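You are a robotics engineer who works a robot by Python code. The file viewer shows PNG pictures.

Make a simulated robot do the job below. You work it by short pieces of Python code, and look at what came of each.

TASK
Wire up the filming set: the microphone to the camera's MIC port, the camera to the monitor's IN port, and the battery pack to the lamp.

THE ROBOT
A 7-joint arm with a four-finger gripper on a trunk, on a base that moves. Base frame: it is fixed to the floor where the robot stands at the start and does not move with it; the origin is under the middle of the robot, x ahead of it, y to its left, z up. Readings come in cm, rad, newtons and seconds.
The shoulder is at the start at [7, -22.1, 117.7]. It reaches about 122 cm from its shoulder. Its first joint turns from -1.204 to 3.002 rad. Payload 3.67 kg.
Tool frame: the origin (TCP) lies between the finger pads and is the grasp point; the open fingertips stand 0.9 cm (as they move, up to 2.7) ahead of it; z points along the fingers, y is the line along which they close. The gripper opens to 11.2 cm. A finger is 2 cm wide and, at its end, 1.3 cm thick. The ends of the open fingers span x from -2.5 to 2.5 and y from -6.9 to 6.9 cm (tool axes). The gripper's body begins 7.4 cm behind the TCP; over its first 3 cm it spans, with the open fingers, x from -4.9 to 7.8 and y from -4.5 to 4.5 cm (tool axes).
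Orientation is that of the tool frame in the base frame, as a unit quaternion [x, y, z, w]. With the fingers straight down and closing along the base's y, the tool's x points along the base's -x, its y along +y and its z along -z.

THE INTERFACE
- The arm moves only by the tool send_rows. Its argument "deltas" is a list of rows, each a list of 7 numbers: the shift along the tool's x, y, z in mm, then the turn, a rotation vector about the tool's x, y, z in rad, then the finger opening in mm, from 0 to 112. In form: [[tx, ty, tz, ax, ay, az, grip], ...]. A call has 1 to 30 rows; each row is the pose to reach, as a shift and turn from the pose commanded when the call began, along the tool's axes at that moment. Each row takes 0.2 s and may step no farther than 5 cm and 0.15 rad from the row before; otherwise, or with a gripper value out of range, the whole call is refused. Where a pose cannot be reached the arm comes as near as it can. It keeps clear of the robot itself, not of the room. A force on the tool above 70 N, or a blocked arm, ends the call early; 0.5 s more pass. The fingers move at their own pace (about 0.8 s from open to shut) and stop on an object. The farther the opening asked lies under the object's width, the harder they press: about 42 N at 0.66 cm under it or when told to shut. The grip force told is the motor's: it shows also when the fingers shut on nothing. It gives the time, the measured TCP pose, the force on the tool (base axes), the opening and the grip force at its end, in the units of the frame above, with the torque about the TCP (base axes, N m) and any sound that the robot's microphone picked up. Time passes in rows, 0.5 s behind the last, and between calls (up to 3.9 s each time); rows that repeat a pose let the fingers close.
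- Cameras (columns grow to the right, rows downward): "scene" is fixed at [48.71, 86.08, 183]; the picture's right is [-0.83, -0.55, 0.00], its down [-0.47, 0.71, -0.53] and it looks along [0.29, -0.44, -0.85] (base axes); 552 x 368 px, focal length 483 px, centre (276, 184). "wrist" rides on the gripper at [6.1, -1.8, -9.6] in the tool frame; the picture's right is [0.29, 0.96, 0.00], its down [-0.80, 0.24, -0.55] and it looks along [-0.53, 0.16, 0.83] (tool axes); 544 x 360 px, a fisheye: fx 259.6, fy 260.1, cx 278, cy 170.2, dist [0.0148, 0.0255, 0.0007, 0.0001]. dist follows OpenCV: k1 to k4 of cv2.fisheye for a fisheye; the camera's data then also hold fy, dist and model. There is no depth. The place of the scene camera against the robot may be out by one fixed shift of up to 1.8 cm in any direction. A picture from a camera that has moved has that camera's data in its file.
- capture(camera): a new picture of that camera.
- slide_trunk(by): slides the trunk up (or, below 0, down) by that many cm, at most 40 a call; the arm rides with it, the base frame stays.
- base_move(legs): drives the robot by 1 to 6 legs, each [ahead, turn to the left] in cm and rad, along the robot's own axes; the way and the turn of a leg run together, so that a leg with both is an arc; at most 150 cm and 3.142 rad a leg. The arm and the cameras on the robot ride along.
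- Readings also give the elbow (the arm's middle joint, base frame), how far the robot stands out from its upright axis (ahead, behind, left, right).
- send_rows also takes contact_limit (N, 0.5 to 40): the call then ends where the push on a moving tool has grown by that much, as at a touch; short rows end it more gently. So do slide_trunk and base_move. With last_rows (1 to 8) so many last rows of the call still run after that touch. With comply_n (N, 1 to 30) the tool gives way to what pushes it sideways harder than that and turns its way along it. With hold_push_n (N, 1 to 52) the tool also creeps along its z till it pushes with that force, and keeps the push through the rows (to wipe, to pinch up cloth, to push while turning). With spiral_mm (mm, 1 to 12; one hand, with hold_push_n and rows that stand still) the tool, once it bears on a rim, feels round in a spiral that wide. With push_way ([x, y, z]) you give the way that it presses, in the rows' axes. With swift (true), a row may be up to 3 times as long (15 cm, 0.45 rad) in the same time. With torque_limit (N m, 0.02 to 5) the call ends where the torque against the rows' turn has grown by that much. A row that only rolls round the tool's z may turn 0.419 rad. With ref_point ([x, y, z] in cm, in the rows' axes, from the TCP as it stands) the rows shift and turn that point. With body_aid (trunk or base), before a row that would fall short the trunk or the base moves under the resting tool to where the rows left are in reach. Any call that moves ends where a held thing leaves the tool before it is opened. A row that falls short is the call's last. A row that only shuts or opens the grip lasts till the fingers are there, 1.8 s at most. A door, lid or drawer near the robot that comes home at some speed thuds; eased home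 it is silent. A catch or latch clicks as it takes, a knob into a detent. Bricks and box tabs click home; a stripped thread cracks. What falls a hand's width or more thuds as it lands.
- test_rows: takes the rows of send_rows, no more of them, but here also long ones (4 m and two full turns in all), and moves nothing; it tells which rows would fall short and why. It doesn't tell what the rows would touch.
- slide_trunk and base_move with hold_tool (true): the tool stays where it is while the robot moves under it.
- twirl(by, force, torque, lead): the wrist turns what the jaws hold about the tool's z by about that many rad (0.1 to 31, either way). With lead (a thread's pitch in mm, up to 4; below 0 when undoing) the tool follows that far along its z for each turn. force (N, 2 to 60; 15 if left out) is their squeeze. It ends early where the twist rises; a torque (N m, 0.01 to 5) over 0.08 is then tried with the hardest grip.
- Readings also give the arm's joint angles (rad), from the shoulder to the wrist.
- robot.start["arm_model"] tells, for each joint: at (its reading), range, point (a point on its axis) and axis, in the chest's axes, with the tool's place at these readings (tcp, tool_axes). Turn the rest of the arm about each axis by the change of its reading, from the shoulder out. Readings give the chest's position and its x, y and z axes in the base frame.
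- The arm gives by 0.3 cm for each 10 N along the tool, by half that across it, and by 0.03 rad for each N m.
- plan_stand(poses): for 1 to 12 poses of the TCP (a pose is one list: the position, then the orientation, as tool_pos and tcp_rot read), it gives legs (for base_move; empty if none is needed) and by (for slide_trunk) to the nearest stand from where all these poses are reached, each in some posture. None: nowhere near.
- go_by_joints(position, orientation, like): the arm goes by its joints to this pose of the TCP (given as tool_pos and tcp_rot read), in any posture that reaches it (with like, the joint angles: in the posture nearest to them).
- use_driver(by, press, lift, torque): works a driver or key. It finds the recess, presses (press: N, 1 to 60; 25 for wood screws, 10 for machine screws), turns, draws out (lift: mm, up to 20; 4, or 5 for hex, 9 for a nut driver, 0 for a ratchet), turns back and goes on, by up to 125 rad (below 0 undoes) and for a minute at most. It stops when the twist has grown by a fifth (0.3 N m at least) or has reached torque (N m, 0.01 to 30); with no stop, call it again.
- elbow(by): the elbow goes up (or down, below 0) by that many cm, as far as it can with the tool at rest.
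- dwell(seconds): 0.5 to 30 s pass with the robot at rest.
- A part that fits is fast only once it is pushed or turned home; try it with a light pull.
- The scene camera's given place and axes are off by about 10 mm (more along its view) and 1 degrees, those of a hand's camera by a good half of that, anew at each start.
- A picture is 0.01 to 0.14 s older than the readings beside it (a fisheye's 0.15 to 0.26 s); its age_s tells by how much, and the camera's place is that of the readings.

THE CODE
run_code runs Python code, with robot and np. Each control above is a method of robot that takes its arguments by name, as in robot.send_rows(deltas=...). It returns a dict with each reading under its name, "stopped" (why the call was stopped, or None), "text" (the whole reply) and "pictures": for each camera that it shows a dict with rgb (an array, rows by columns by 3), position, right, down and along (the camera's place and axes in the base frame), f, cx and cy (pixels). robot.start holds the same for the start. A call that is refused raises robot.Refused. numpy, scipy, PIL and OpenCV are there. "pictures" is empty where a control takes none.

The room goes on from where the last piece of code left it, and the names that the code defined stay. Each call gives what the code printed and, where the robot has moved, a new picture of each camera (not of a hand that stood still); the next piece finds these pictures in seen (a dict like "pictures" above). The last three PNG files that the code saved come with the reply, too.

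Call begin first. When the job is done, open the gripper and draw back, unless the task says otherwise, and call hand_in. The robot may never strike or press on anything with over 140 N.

Request:
begin()

```text
The code runs in /workdir/runs/start0.
time_s: 0.0
tool_pos: [45.88, 28.12, 126.98]
tcp_rot: [0.0, 1.0, 0.001, 0.001]
wrist_force: [0.2, 0.2, 0.5]
torque: [-0.02, -0.01, 0.01]
width: 11.2
grip_force: 0.1
joint angles: [2.211, 0.026, 1.611, 1.717, 2.211, 1.531, -1.45]
elbow: [48.9, -19.41, 149.11]
trunk travel left (down, up): [-62.5, 21.5]
robot x, y, heading: [-0.09, 0.18, -0.001]
stands out: [57.3, 28.0, 36.0, 30.0]
chest position: [0.06, 0.05, 117.66]
chest axes: [[1.0, 0.0, -0.0002], [0.0, 1.0, 0.0001], [0.0002, -0.0001, 1.0]]
at 0 s; pictures: scene, wrist
```

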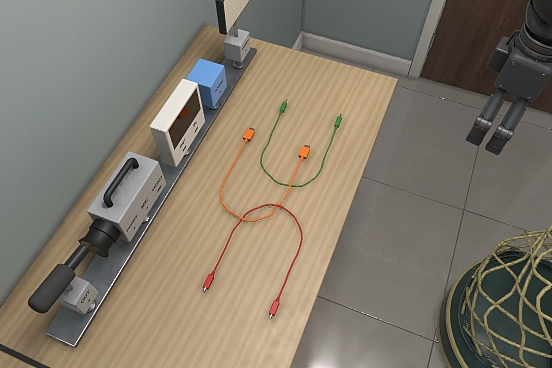

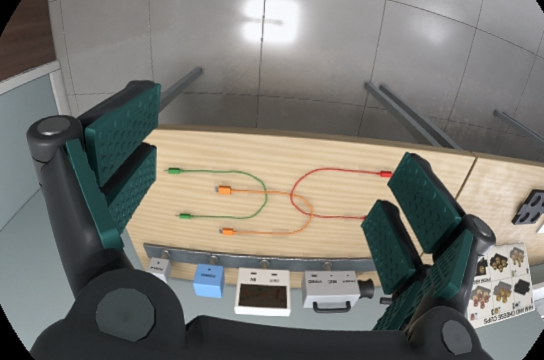

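```python
import json
from PIL import Image
s=robot.start
for k,v in s.items():
    if k!='pictures': print(k,':',v)
for c,p in s['pictures'].items():
    print(c,{k:v for k,v in p.items() if k!='rgb'})
def save(rgb,name,scale=3,crop=None):
    im=Image.fromarray(np.asarray(rgb).astype(np.uint8))
    if crop: im=im.crop(crop)
    im=im.resize((int(im.width*scale),int(im.height*scale)),Image.LANCZOS)
    im.save(name)
save(s['pictures']['scene']['rgb'],'a.png')
save(s['pictures']['wrist']['rgb'],'b.png')
```

```text
stopped : None
text : time_s: 0.0
tool_pos: [45.88, 28.12, 126.98]
tcp_rot: [0.0, 1.0, 0.001, 0.001]
wrist_force: [0.2, 0.2, 0.5]
torque: [-0.02, -0.01, 0.01]
width: 11.2
grip_force: 0.1
joint angles: [2.211, 0.026, 1.611, 1.717, 2.211, 1.531, -1.45]
elbow: [48.9, -19.41, 149.11]
trunk travel left (down, up): [-62.5, 21.5]
robot x, y, heading: [-0.09, 0.18, -0.001]
stands out: [57.3, 28.0, 36.0, 30.0]
chest position: [0.06, 0.05, 117.66]
chest axes: [[1.0, 0.0, -0.0002], [0.0, 1.0, 0.0001], [0.0002, -0.0001, 1.0]]
time_s : 0.0
tool_pos : [45.88, 28.12, 126.98]
tcp_rot : [0.0, 1.0, 0.001, 0.001]
wrist_force : [0.2, 0.2, 0.5]
torque : [-0.02, -0.01, 0.01]
width : 11.2
grip_force : 0.1
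joint angles : [2.211, 0.026, 1.611, 1.717, 2.211, 1.531, -1.45]
elbow : [48.9, -19.41, 149.11]
trunk travel left (down, up) : [-62.5, 21.5]
robot x, y, heading : [-0.09, 0.18, -0.001]
stands out : [57.3, 28.0, 36.0, 30.0]
chest position : [0.06, 0.05, 117.66]
chest axes : [[1.0, 0.0, -0.0002], [0.0, 1.0, 0.0001], [0.0002, -0.0001, 1.0]]
arm_model : {'at': [2.21186, 0.02548, 1.61042, 1.71705, 2.2122, 1.52996, -1.45054], 'range': [[-1.15192, 2.96706], [-0.40143, 2.56563], [-2.56563, 2.56563], [0.03491, 2.51327], [-2.86234, 2.86234], [-2.00713, 2.00713], [-3.00197, 3.00197]], 'point': [[6.98, -13.61, 0.01], [6.98, -22.14, 0.01], [19.48, -22.54, 9.34], [48.63, -19.81, 31.28], [49.68, -4.13, 32.84], [45.76, 28.24, 31.51], [45.77, 28.24, 26.01]], 'axis': [[0.0, -1.0, 0.0001], [0.5981, -0.0001, -0.8014], [0.8011, -0.0255, 0.5979], [-0.5985, -0.0395, 0.8002], [-0.12, 0.9919, -0.0408], [-0.9928, -0.1201, -0.0008], [0.0007, 0.0002, -1.0]], 'slides': [False, False, False, False, False, False, False], 'tcp': [45.78, 28.25, 9.36], 'tool_axes': [[-1.0, -0.0002, -0.0007], [-0.0002, 1.0, 0.0002], [0.0007, 0.0002, -1.0]]}
scene {'position': array([ 48.71,  86.08, 183.  ]), 'right': array([-0.8321, -0.5547,  0.    ]), 'down': array([-0.4707,  0.7061, -0.529 ]), 'along': array([ 0.2934, -0.4401, -0.8486]), 'f': 482.8, 'cx': 276.0, 'cy': 184.0, 'age_s': 0.113}
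wrist {'position': array([ 39.7 ,  26.28, 136.66]), 'right': array([-0.2893,  0.9573,  0.    ]), 'down': array([0.7969, 0.2409, 0.5539]), 'along': array([ 0.5302,  0.1603, -0.8325]), 'f': 259.6, 'cx': 278.0, 'cy': 170.2, 'fy': 260.1, 'dist': array([0.0148, 0.0255, 0.0007, 0.0001]), 'model': 'fisheye', 'age_s': 0.177}
at 0 s; pictures: a.png, b.png
```

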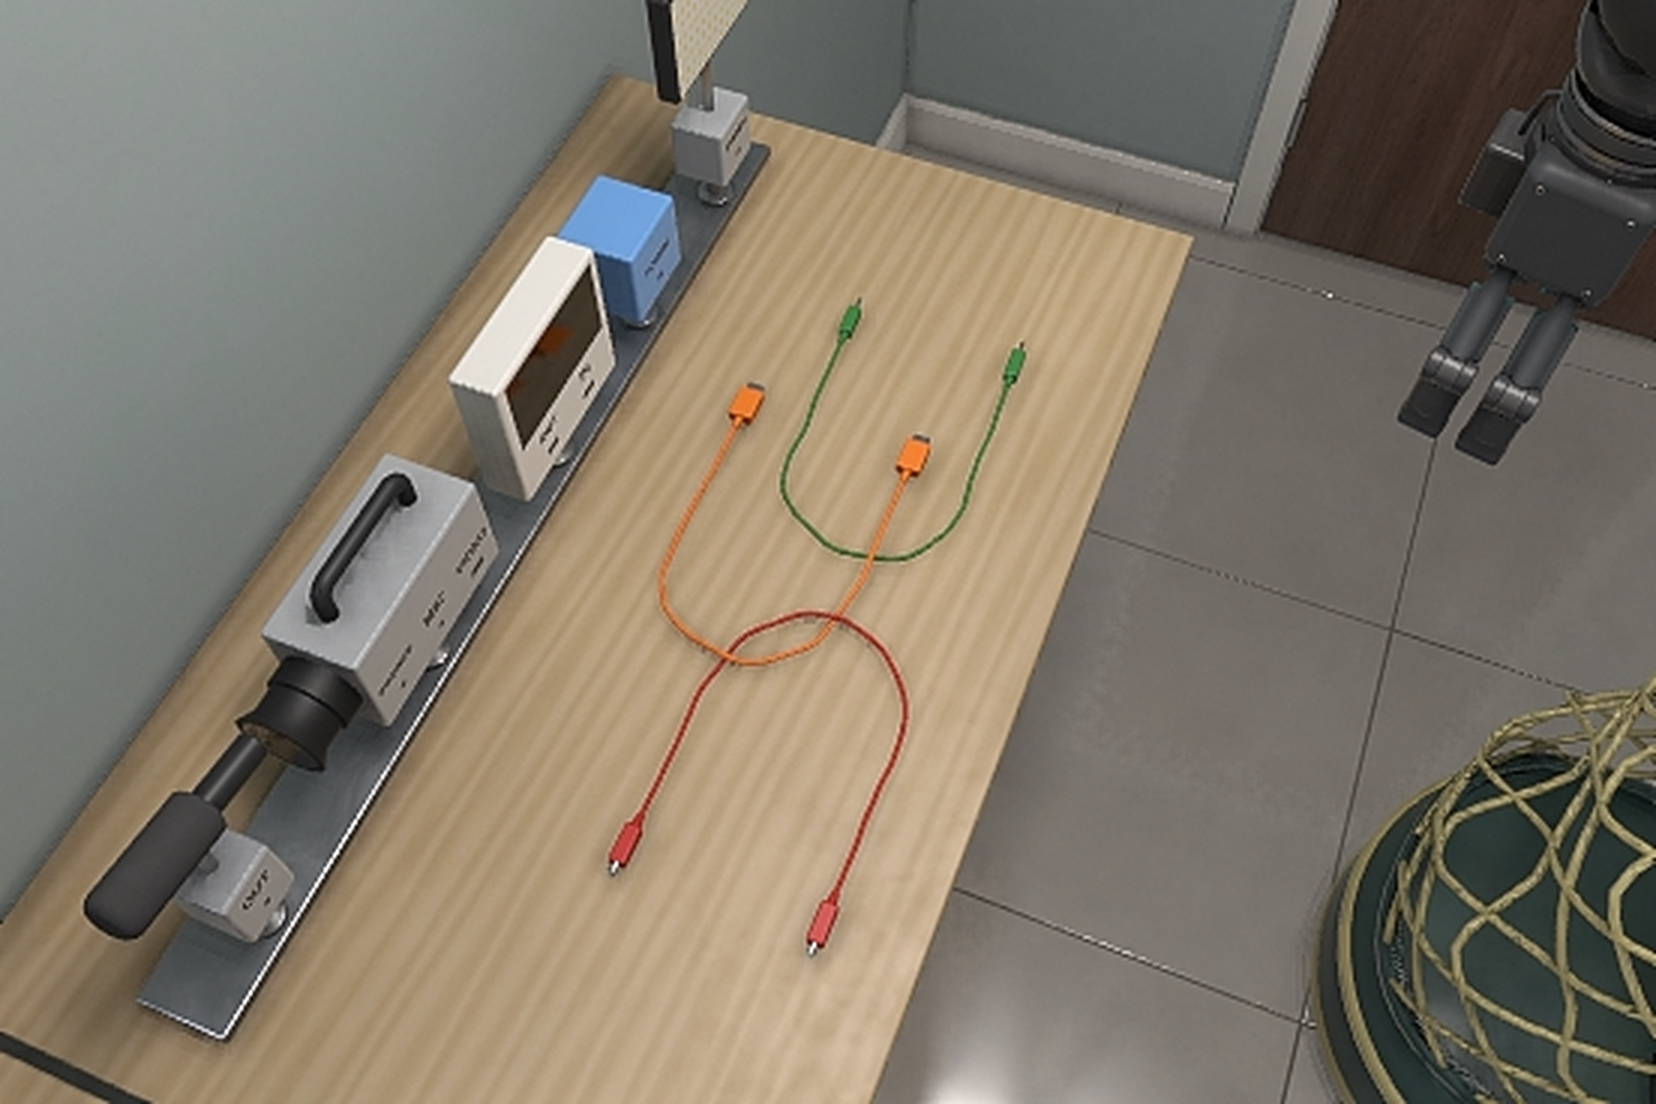

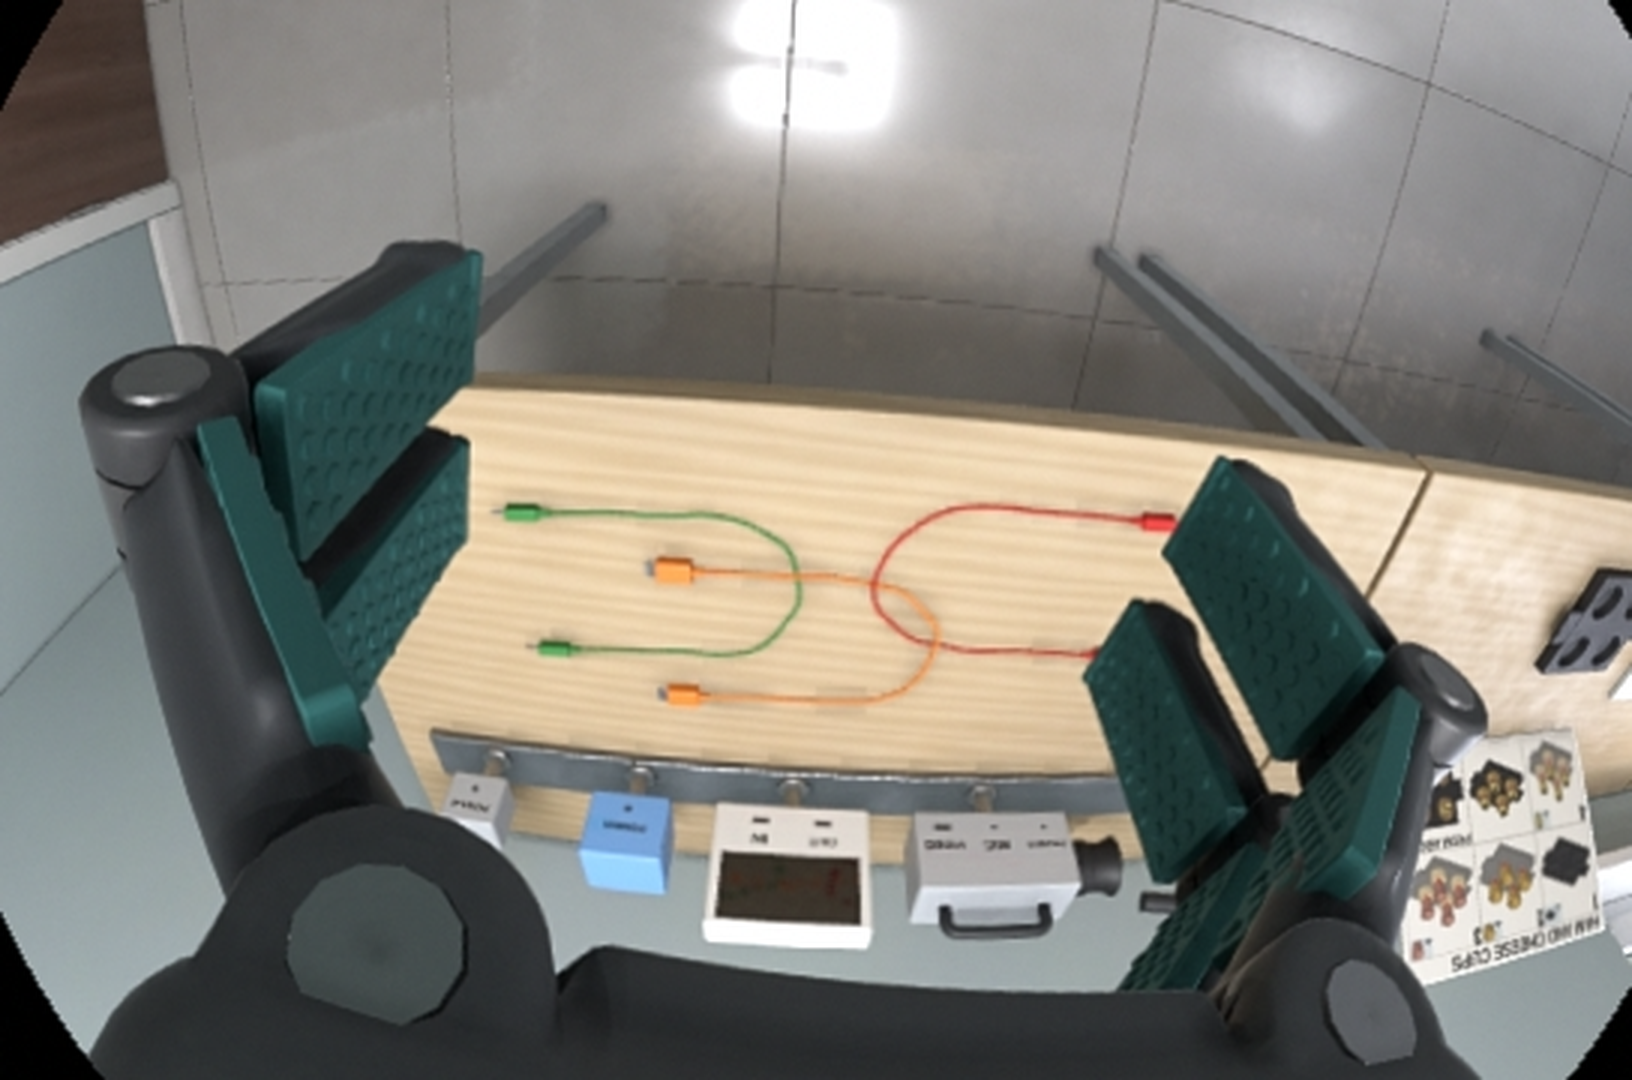

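```python
import cv2
from scipy.spatial.transform import Rotation as Rot
np.set_printoptions(precision=3,suppress=True,linewidth=160)
def camR(p): 
    R=np.array([p['right'],p['down'],p['along']],float).T
    U,S,Vt=np.linalg.svd(R); return U@Vt
def ray_cam(p,u,v):
    if p.get('model')=='fisheye':
        x=(u-p['cx'])/p['f']; y=(v-p['cy'])/p['fy']; td=np.hypot(x,y); t=td; k=p['dist']
        for _ in range(20):
            t=td/(1+k[0]*t**2+k[1]*t**4+k[2]*t**6+k[3]*t**8)
        if td<1e-9: return np.array([0,0,1.])
        return np.array([np.sin(t)*x/td,np.sin(t)*y/td,np.cos(t)])
    d=np.array([(u-p['cx'])/p['f'],(v-p['cy'])/p['f'],1.]); return d/np.linalg.norm(d)
def ray(p,u,v): return np.array(p['position'],float),camR(p)@ray_cam(p,u,v)
def proj_cam(p,c):
    c=np.asarray(c,float)
    if p.get('model')=='fisheye':
        r=np.hypot(c[...,0],c[...,1]); t=np.arctan2(r,c[...,2]); k=p['dist']
        td=t*(1+k[0]*t**2+k[1]*t**4+k[2]*t**6+k[3]*t**8); r=np.maximum(r,1e-9)
        return np.stack([p['cx']+p['f']*td*c[...,0]/r,p['cy']+p['fy']*td*c[...,1]/r],-1)
    return np.stack([p['cx']+p['f']*c[...,0]/c[...,2],p['cy']+p['f']*c[...,1]/c[...,2]],-1)
def proj(p,X): return proj_cam(p,(np.asarray(X,float)-p['position'])@camR(p))
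def tri(obs):
    A=np.zeros((3,3));b=np.zeros(3)
    for p,u,v in obs:
        o,d=ray(p,u,v);M=np.eye(3)-np.outer(d,d);A+=M;b+=M@o
    X=np.linalg.solve(A,b)
    return X,[proj(p,X)-[u,v] for p,u,v in obs]
def onplane(p,u,v,ax,val):
    o,d=ray(p,u,v);return o+d*(val-o[ax])/d[ax]
S0=s['pictures']['scene'];W0=s['pictures']['wrist']
pts={'g_near':((1015,366),(523,513)),'g_far':((849,322),(555,649)),'o_near':((913,456),(674,571)),'o_far':((746,403),(683,695)),'r_near':((823,924),(1158,522)),
'lamp':((738,150),(475,789)),'batt':((660,275),(628,808)),'monIN':((588,390),(761,820)),'monOUT':((553,446),(823,824)),'video':((476,568),(943,827)),'mic':((441,622),(994,827)),'phones':((403,684),(1044,827))}
for k,(a,b) in pts.items():
    X,e=tri([(S0,a[0]/3-.33,a[1]/3-.33),(W0,b[0]/3-.33,b[1]/3-.33)])
    print(k,X,e)
for uv in [(627,842),(822,925),(1192,238),(875,1100),(268,901)]:
    print(uv,onplane(S0,uv[0]/3,uv[1]/3,2,75))
```

```text
g_near [79.294 11.53  86.381] [array([0.031, 0.205]), array([-0.16 ,  0.142])]
g_far [93.689 15.466 86.666] [array([0.008, 0.094]), array([-0.065,  0.056])]
o_near [81.274 24.752 86.682] [array([0.253, 0.973]), array([-0.694,  0.701])]
o_far [95.697 28.012 86.89 ] [array([0.166, 0.962]), array([-0.611,  0.587])]
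r_near [65.278 61.272 87.091] [array([1.875, 2.619]), array([-1.546,  2.053])]
lamp [109.277   9.605  93.925] [array([ 0.013, -0.188]), array([ 0.123, -0.091])]
batt [106.017  25.197  93.833] [array([0.021, 0.388]), array([-0.237,  0.208])]
monIN [103.34   37.945  93.871] [array([0.092, 0.614]), array([-0.351,  0.342])]
monOUT [102.016  43.759  94.023] [array([0.172, 0.883]), array([-0.487,  0.496])]
video [99.637 55.264 93.977] [array([0.361, 1.306]), array([-0.668,  0.726])]
mic [98.471 60.159 94.175] [array([0.638, 2.046]), array([-1.007,  1.129])]
phones [97.327 65.249 94.268] [array([0.692, 2.02 ]), array([-0.958,  1.092])]
(627, 842) [84.31  60.986 75.   ]
(822, 925) [67.972 58.006 75.   ]
(1192, 238) [ 76.133 -21.724  75.   ]
(875, 1100) [57.806 66.413 75.   ]
(268, 901) [104.221  79.934  75.   ]
at 0 s; pictures: none, as the robot has not moved
```

```python
for uv in [(627,842),(822,925),(1192,238),(875,1100),(1050,620)]:
    print(uv,onplane(S0,uv[0]/3,uv[1]/3,2,86.2))
last=robot.start
def upd(r,show=True):
    global last
    last=r
    if show:
        print('t',r['time_s'],'pos',r['tool_pos'],'rot',r['tcp_rot'],'F',r['wrist_force'],'T',r['torque'],'w',r['width'],'gf',r['grip_force'],'stopped',r['stopped'])
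    return r
def cur(): return np.array(last['tool_pos'],float),Rot.from_quat(last['tcp_rot']).as_matrix()
r=upd(robot.base_move(legs=[[0,0.6]]));print(r['text'])
```

```text
(627, 842) [80.618 63.588 86.2  ]
(822, 925) [65.974 60.918 86.2  ]
(1192, 238) [ 73.289 -10.544  86.2  ]
(875, 1100) [56.862 68.452 86.2  ]
(1050, 620) [64.645 31.554 86.2  ]
t 2.1 pos [22.46, 48.88, 127.09] rot [-0.29, 0.957, 0.001, 0.0] F [0.1, -0.1, 0.0] T [0.02, -0.02, -0.02] w 11.2 gf 0.1 stopped None
time_s: 2.1
tool_pos: [22.46, 48.88, 127.09]
tcp_rot: [-0.29, 0.957, 0.001, 0.0]
wrist_force: [0.1, -0.1, 0.0]
torque: [0.02, -0.02, -0.02]
width: 11.2
grip_force: 0.1
joint angles: [2.211, 0.024, 1.611, 1.716, 2.213, 1.531, -1.45]
elbow: [51.77, 10.67, 149.04]
trunk travel left (down, up): [-62.5, 21.5]
robot x, y, heading: [-0.1, -0.02, 0.588]
stands out: [57.3, 28.0, 36.0, 30.0]
chest position: [0.09, 0.02, 117.66]
chest axes: [[0.8313, 0.5558, -0.0002], [-0.5558, 0.8313, 0.0005], [0.0005, -0.0003, 1.0]]
at 2 s; pictures: scene, wrist
```

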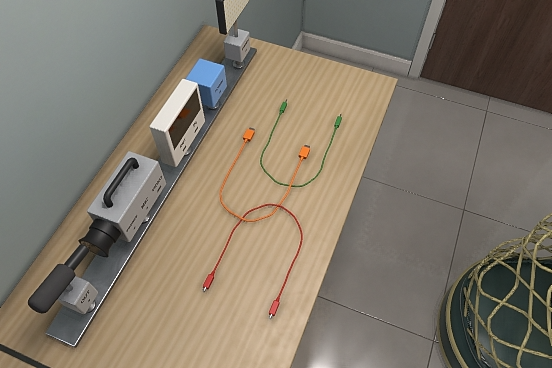

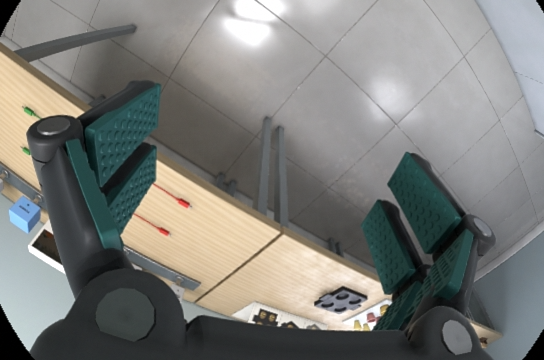

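```python
r=upd(robot.base_move(legs=[[0,0.59],[43,0],[0,-0.97]]));print(r['text'])
```

```text
t 8.9 pos [55.5, 77.16, 127.05] rot [-0.103, 0.995, 0.001, 0.0] F [1.0, -0.2, 0.0] T [-0.01, 0.02, 0.01] w 11.2 gf 0.1 stopped None
time_s: 8.9
tool_pos: [55.5, 77.16, 127.05]
tcp_rot: [-0.103, 0.995, 0.001, 0.0]
wrist_force: [1.0, -0.2, 0.0]
torque: [-0.01, 0.02, 0.01]
width: 11.2
grip_force: 0.1
joint angles: [2.211, 0.026, 1.611, 1.716, 2.211, 1.531, -1.452]
elbow: [67.86, 30.69, 149.13]
trunk travel left (down, up): [-62.5, 21.5]
robot x, y, heading: [16.18, 40.12, 0.201]
stands out: [57.3, 28.0, 36.1, 30.0]
chest position: [16.61, 40.17, 117.63]
chest axes: [[0.9789, 0.2042, -0.0002], [-0.2042, 0.9789, -0.0001], [0.0002, 0.0001, 1.0]]
at 9 s; pictures: scene, wrist
```

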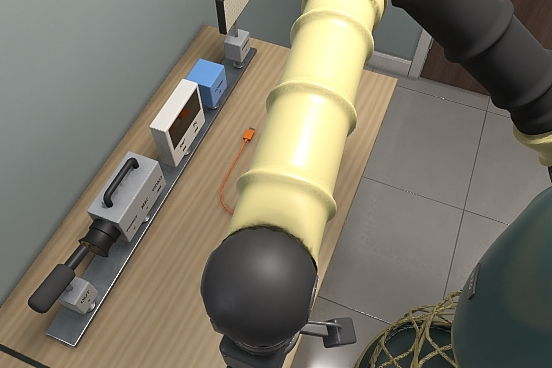

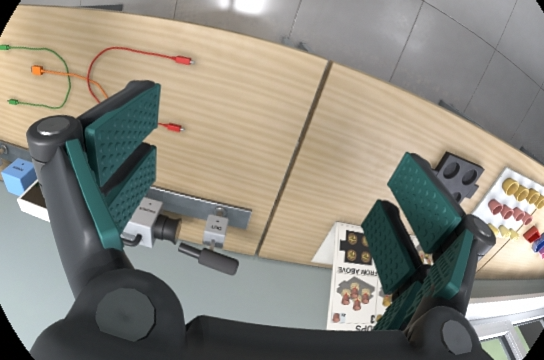

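```python
YAW=0.213
RT=Rot.from_euler('z',YAW).as_matrix()
def B(n,t,z): return RT@np.array([n,t,z],float)
def T(X): return np.asarray(X)@RT
def ori(yaw=0,tilt=0,roll=0):
    # yaw rel. to table (deg), tilt: fingers lean forward, roll about the forward axis
    R0=np.diag([-1.,1,-1])
    return Rot.from_euler('z',YAW+np.radians(yaw)).as_matrix()@Rot.from_euler('x',np.radians(roll)).as_matrix()@Rot.from_euler('y',-np.radians(tilt)).as_matrix()@R0
GRIP=112.
def mkrows(p0,R0,p1,R1,grip,step=3.0,astep=0.1,ease=True):
    d=R0.T@(p1-p0)*10; rv=Rot.from_matrix(R0.T@R1).as_rotvec()
    n=int(max(1,np.ceil(np.linalg.norm(d)/(step*10)),np.ceil(np.linalg.norm(rv)/astep)))
    return [[*(d*i/n),*(rv*i/n),grip] for i in range(1,n+1)]
def goto(p,R=None,grip=None,step=3.0,astep=0.1,show=True,**kw):
    global GRIP
    if grip is not None: GRIP=float(grip)
    p=np.asarray(p,float)
    for _ in range(6):
        p0,R0=cur()
        R1=R0 if R is None else R
        rows=mkrows(p0,R0,p,R1,GRIP,step,astep)
        r=upd(robot.send_rows(deltas=[[float(x) for x in q] for q in rows[:30]],**kw),show)
        if r['stopped'] or len(rows)<=30: break
    if r['stopped']: print(r['text'])
    return r
def cap(c='wrist'):
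    r=robot.capture(camera=c); p=r['pictures'][c]
    p=dict(p); p['tp'],p['tR']=cur()
    return p
def where():
    p,R=cur(); print('table pos',T(p),'x',T(R[:,0]),'z',T(R[:,2]),'joints',last['joint angles'],'elbow',T(last['elbow']))
P={}
goto(B(80,60,112),ori(0,30));where()
goto(B(93,58,99),ori(0,30));where()
P['mic1']=cap();save(P['mic1']['rgb'],'a.png')
```

```text
t 10.8 pos [65.53, 75.53, 112.1] rot [-0.106, 0.96, 0.028, 0.259] F [-0.5, 0.4, 0.7] T [-0.02, 0.01, 0.02] w 11.2 gf 0.0 stopped None
table pos [ 80.016  59.971 112.1  ] x [-0.864 -0.006 -0.503] z [ 0.503  0.002 -0.864] joints [2.241, 0.026, 1.314, 1.981, 1.602, 1.279, -1.218] elbow [ 72.975  15.637 149.21 ]
t 12.6 pos [78.73, 76.25, 98.68] rot [-0.1, 0.961, 0.027, 0.255] F [-0.1, 0.3, 0.3] T [-0.03, 0.0, 0.0] w 11.2 gf 0.1 stopped None
table pos [93.07  57.884 98.68 ] x [-0.868  0.005 -0.496] z [ 0.496 -0.002 -0.868] joints [2.051, 0.021, 1.103, 1.813, 1.408, 1.126, -1.302] elbow [ 78.236  15.318 140.27 ]
at 13 s; pictures: scene, wrist, a.png
```

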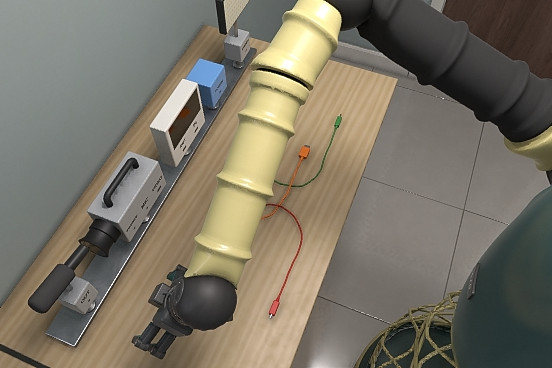

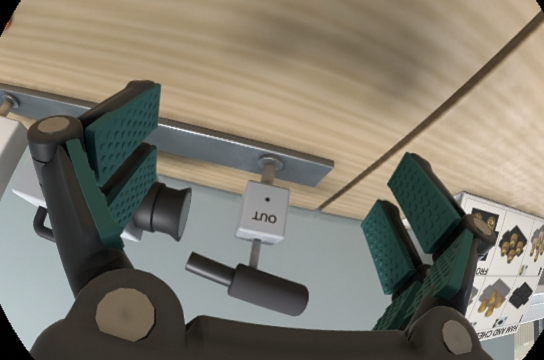

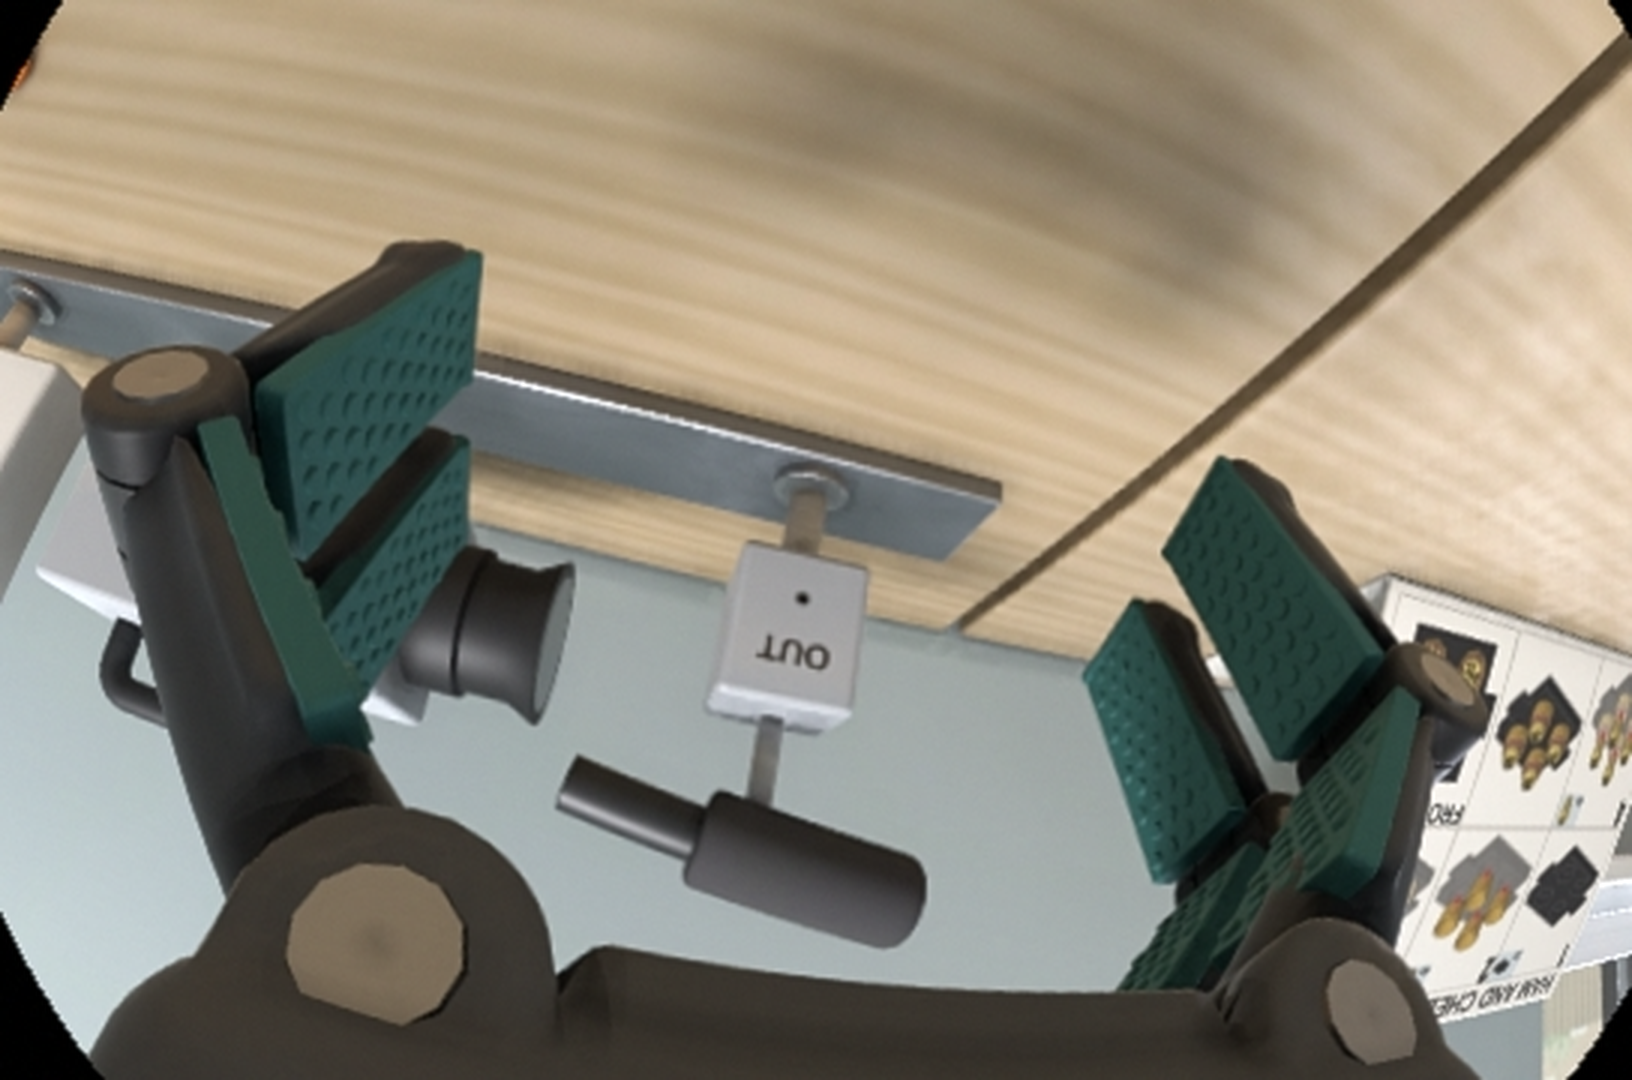

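```python
from PIL import ImageDraw
def warp(p,O,U,V,ur,vr,res=0.02,grid=1,interp=cv2.INTER_CUBIC):
    us=np.arange(ur[0],ur[1],res*np.sign(ur[1]-ur[0]));vs=np.arange(vr[0],vr[1],res*np.sign(vr[1]-vr[0]))
    X=O[None,None]+us[None,:,None]*U+vs[:,None,None]*V
    uv=proj(p,X).astype(np.float32)
    im=Image.fromarray(cv2.remap(np.asarray(p['rgb']).astype(np.uint8),uv[...,0],uv[...,1],interp))
    d=ImageDraw.Draw(im)
    if grid:
        for u in np.arange(np.ceil(min(ur)/grid)*grid,max(ur),grid):
            x=abs(u-ur[0])/res;d.line([(x,0),(x,8)],fill=(255,255,0));d.text((x+2,8),'%g'%u,fill=(255,0,255))
            for v in np.arange(np.ceil(min(vr)/grid)*grid,max(vr),grid):
                y=abs(v-vr[0])/res;d.point([(x,y),(x+1,y),(x-1,y),(x,y+1),(x,y-1)],fill=(0,0,255))
        for v in np.arange(np.ceil(min(vr)/grid)*grid,max(vr),grid):
            y=abs(v-vr[0])/res;d.line([(0,y),(8,y)],fill=(255,255,0));d.text((10,y-4),'%g'%v,fill=(255,0,255))
    return im
def face(p,t0,n=108.8,w=8,z=(102,89),res=0.025): return warp(p,B(n,0,0),B(0,1,0),B(0,0,1),(t0+w,t0-w),z,res)
def top(p,n0,t0,z=86.5,w=5,h=None,res=0.02,grid=1):
    h=h or w
    return warp(p,B(0,0,z),B(0,1,0),B(1,0,0),(t0+w,t0-w),(n0+h,n0-h),res,grid)
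def tile(ims,name,cols=3):
    w=max(i.width for i in ims);h=max(i.height for i in ims);rows=(len(ims)+cols-1)//cols
    o=Image.new('RGB',(w*min(cols,len(ims)),h*rows))
    for k,i in enumerate(ims): o.paste(i,((k%cols)*w,(k//cols)*h))
    o.save(name)
ims=[]
for name,t in [('mic',59.5),('cam',38),('mon',17.5),('bat',2.3),('lamp',-13.5)]:
    goto(B(100,t,94.5),ori(0,40),show=False); 
    P[name+'2']=cap(); ims.append(face(P[name+'2'],t))
where()
tile(ims,'a.png')
save(P['cam2']['rgb'],'b.png');save(P['mon2']['rgb'],'c.png')
```

```text
table pos [100.067 -13.458  94.32 ] x [-0.767  0.001 -0.641] z [ 0.641  0.003 -0.767] joints [2.52, 1.068, 0.211, 1.981, 1.04, 0.501, -2.007] elbow [ 48.518 -31.641 136.51 ]
at 22 s; pictures: scene, wrist, a.png, b.png, c.png
```

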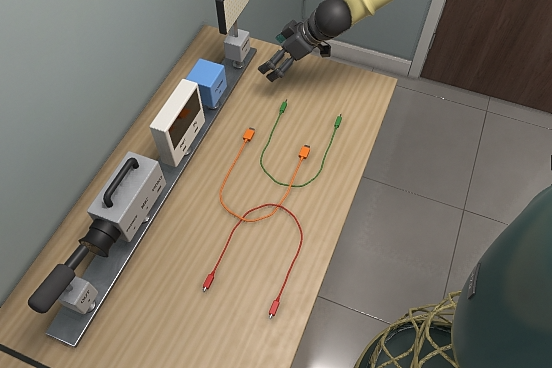

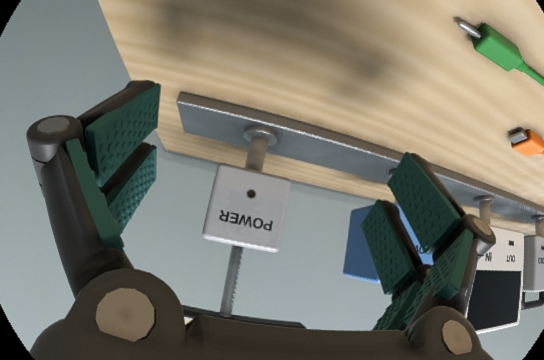

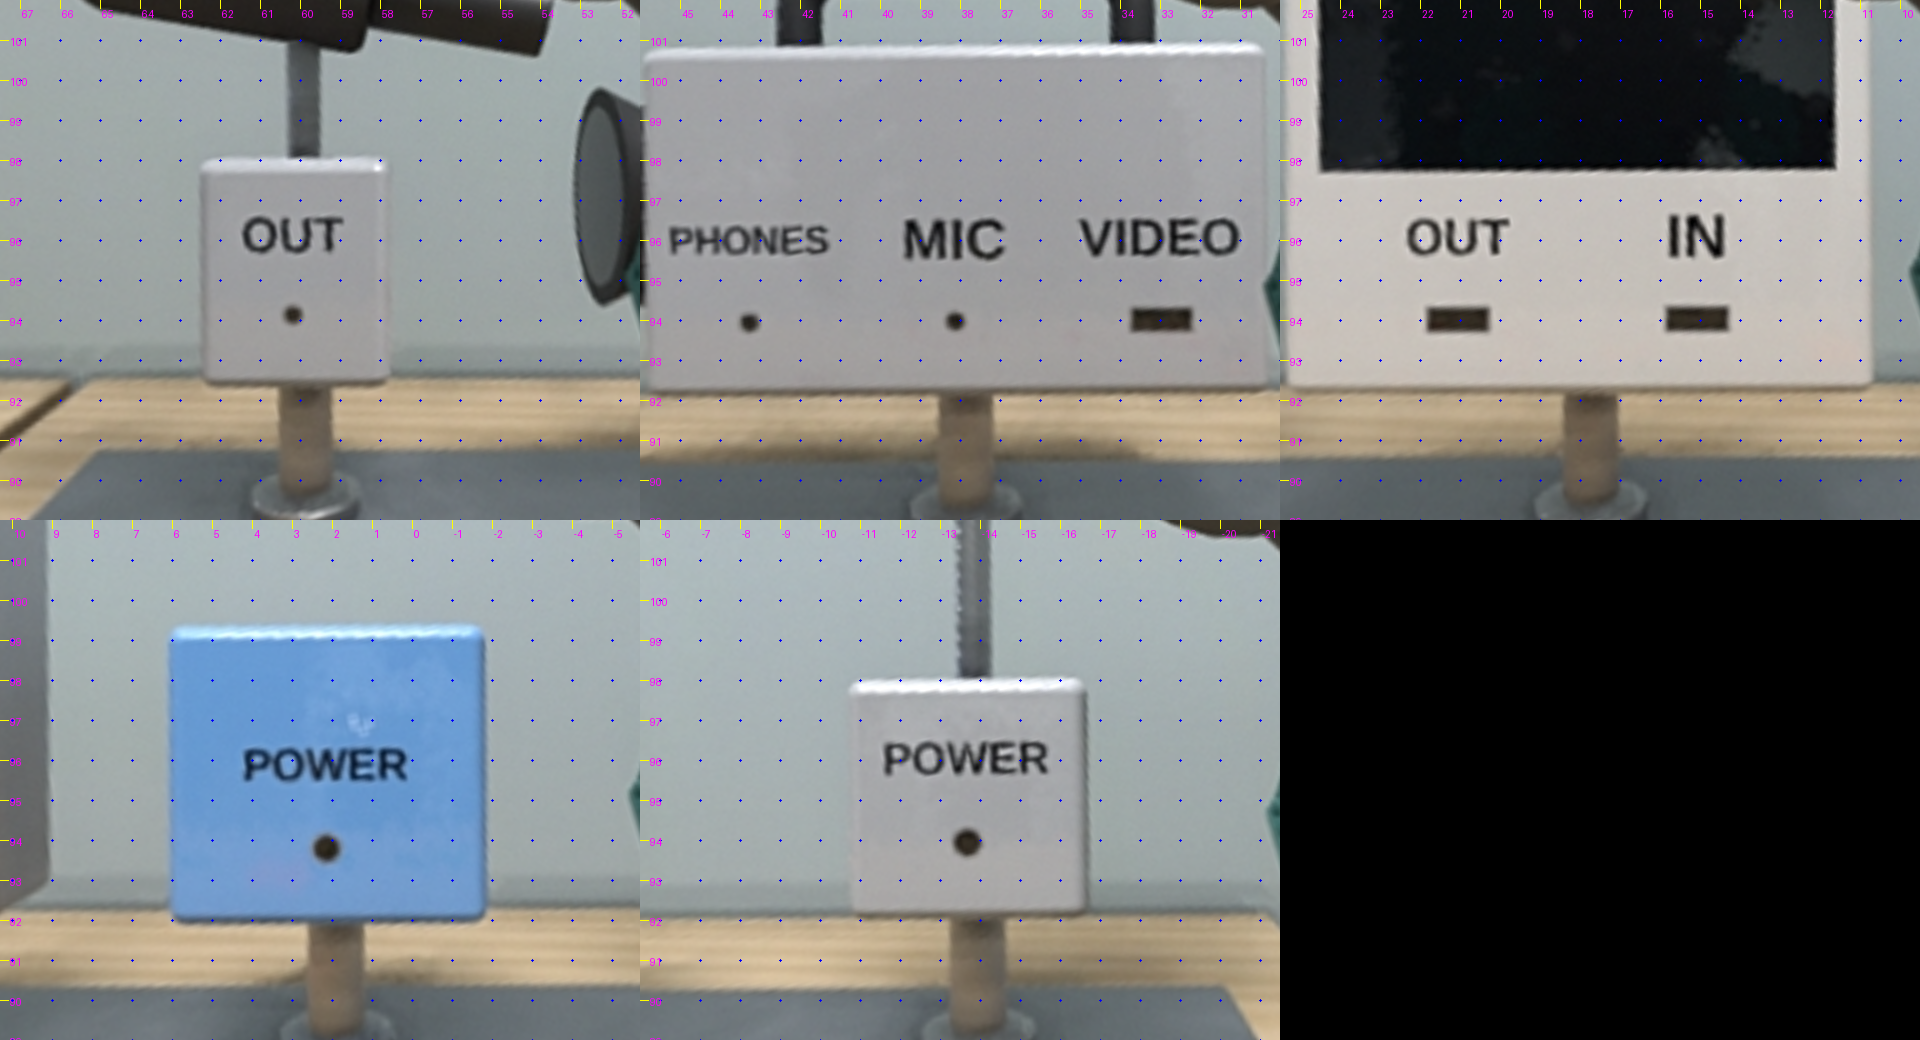

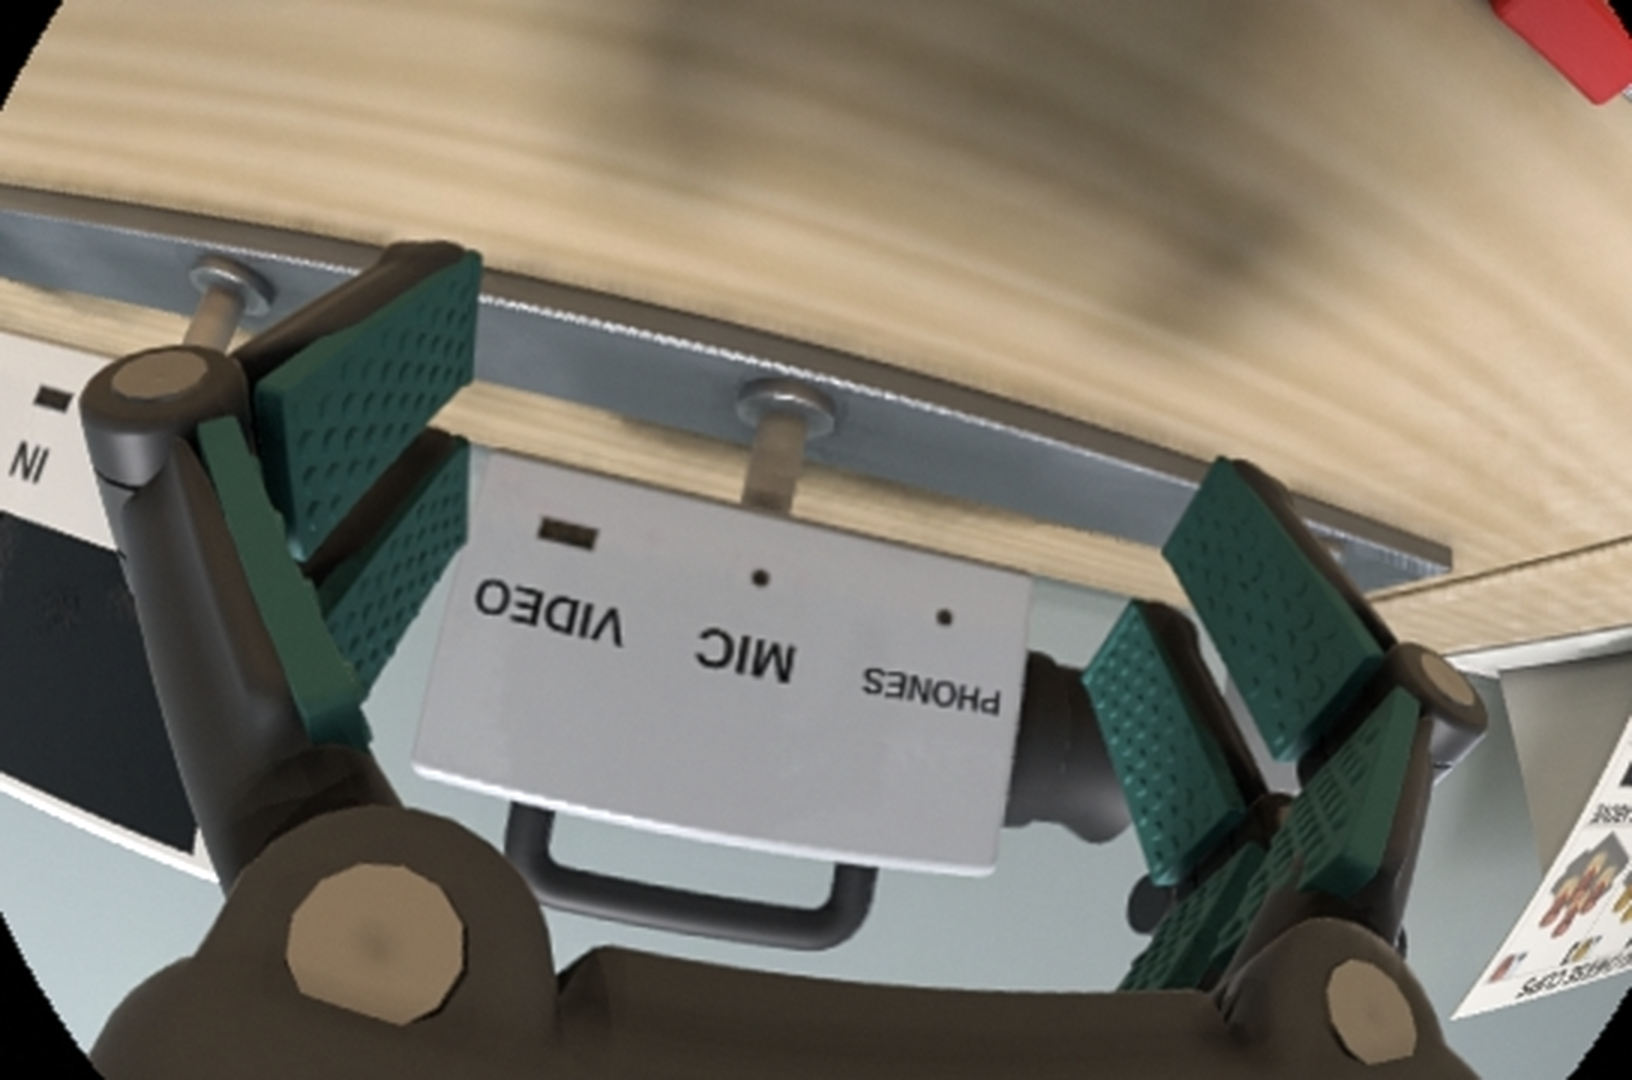

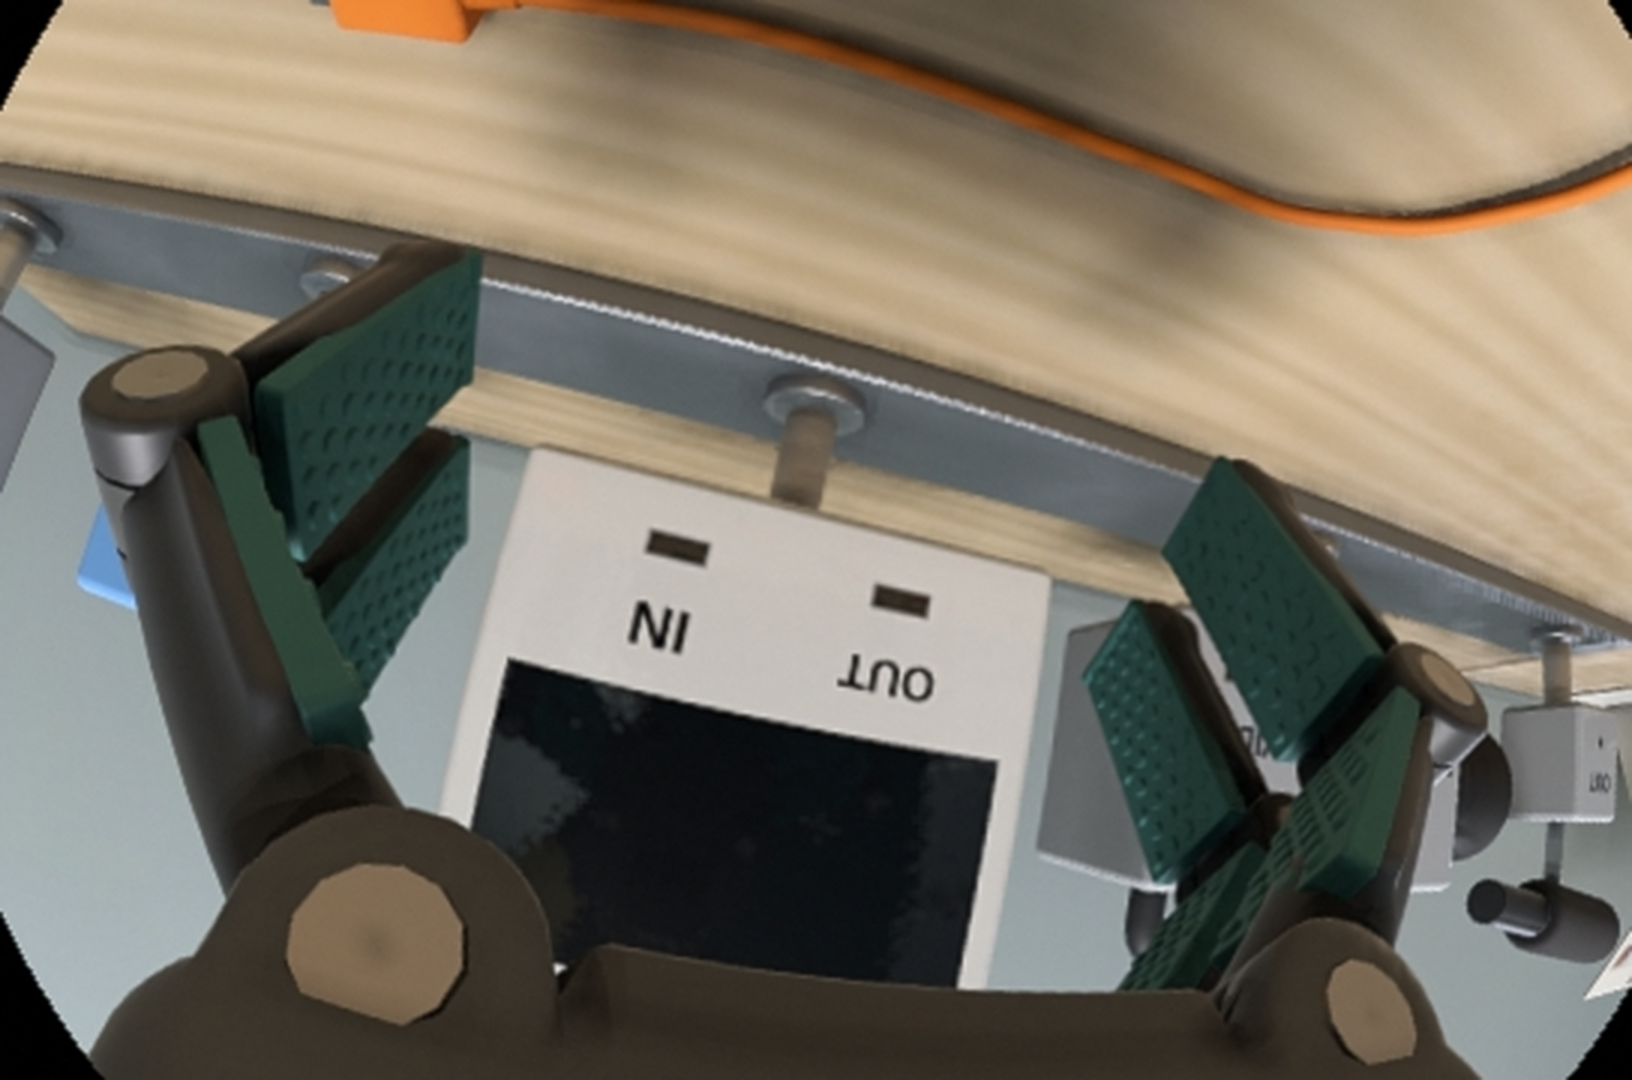

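```python
goto(B(94,-10,102),ori(0,0),show=False);where()
goto(B(94,-5,97),ori(-90,0),show=False);where()
ims=[]
for name,n,t in [('gfar',94.8,-4.7),('gnear',80,-5.5),('onear',84.7,7),('ofar',99.5,7.1)]:
    goto(B(min(n,96),t,95),ori(-90,0),show=False); where()
    P[name+'1']=cap(); ims.append(top(P[name+'1'],n,t,z=87,w=6,h=4))
tile(ims,'a.png',2)
save(P['gfar1']['rgb'],'b.png')
```

```text
table pos [ 93.883 -10.258 101.71 ] x [-1.     0.003 -0.002] z [ 0.002 -0.    -1.   ] joints [2.566, 0.838, 0.274, 1.822, 2.112, 1.065, -2.721] elbow [ 53.639 -24.472 145.72 ]
table pos [93.959 -4.657 96.93 ] x [ 0.     1.    -0.003] z [-0.003 -0.003 -1.   ] joints [2.529, 0.504, 0.047, 1.873, 2.456, 0.737, -1.299] elbow [ 60.366 -11.204 152.76 ]
table pos [94.984 -4.93  94.97 ] x [-0.002  1.     0.001] z [ 0.004  0.001 -1.   ] joints [2.487, 0.51, 0.059, 1.852, 2.442, 0.712, -1.293] elbow [ 61.7   -12.178 151.54 ]
table pos [79.93  -5.613 95.38 ] x [-0.001  1.    -0.002] z [ 0.004 -0.002 -1.   ] joints [2.707, 0.501, -0.154, 2.197, 2.346, 0.539, -1.232] elbow [ 53.474 -12.271 157.34 ]
table pos [84.854  7.175 94.62 ] x [ 0.     1.    -0.001] z [-0.007 -0.001 -1.   ] joints [2.573, 0.333, 0.079, 2.157, 2.447, 0.522, -1.066] elbow [ 61.014  -3.569 157.29 ]
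table pos [95.782  7.082 95.04 ] x [-0.001  1.    -0.   ] z [-0.01 -0.   -1.  ] joints [2.435, 0.393, 0.204, 1.881, 2.447, 0.707, -1.108] elbow [ 65.397  -5.683 152.46 ]
at 34 s; pictures: scene, wrist, a.png, b.png
```

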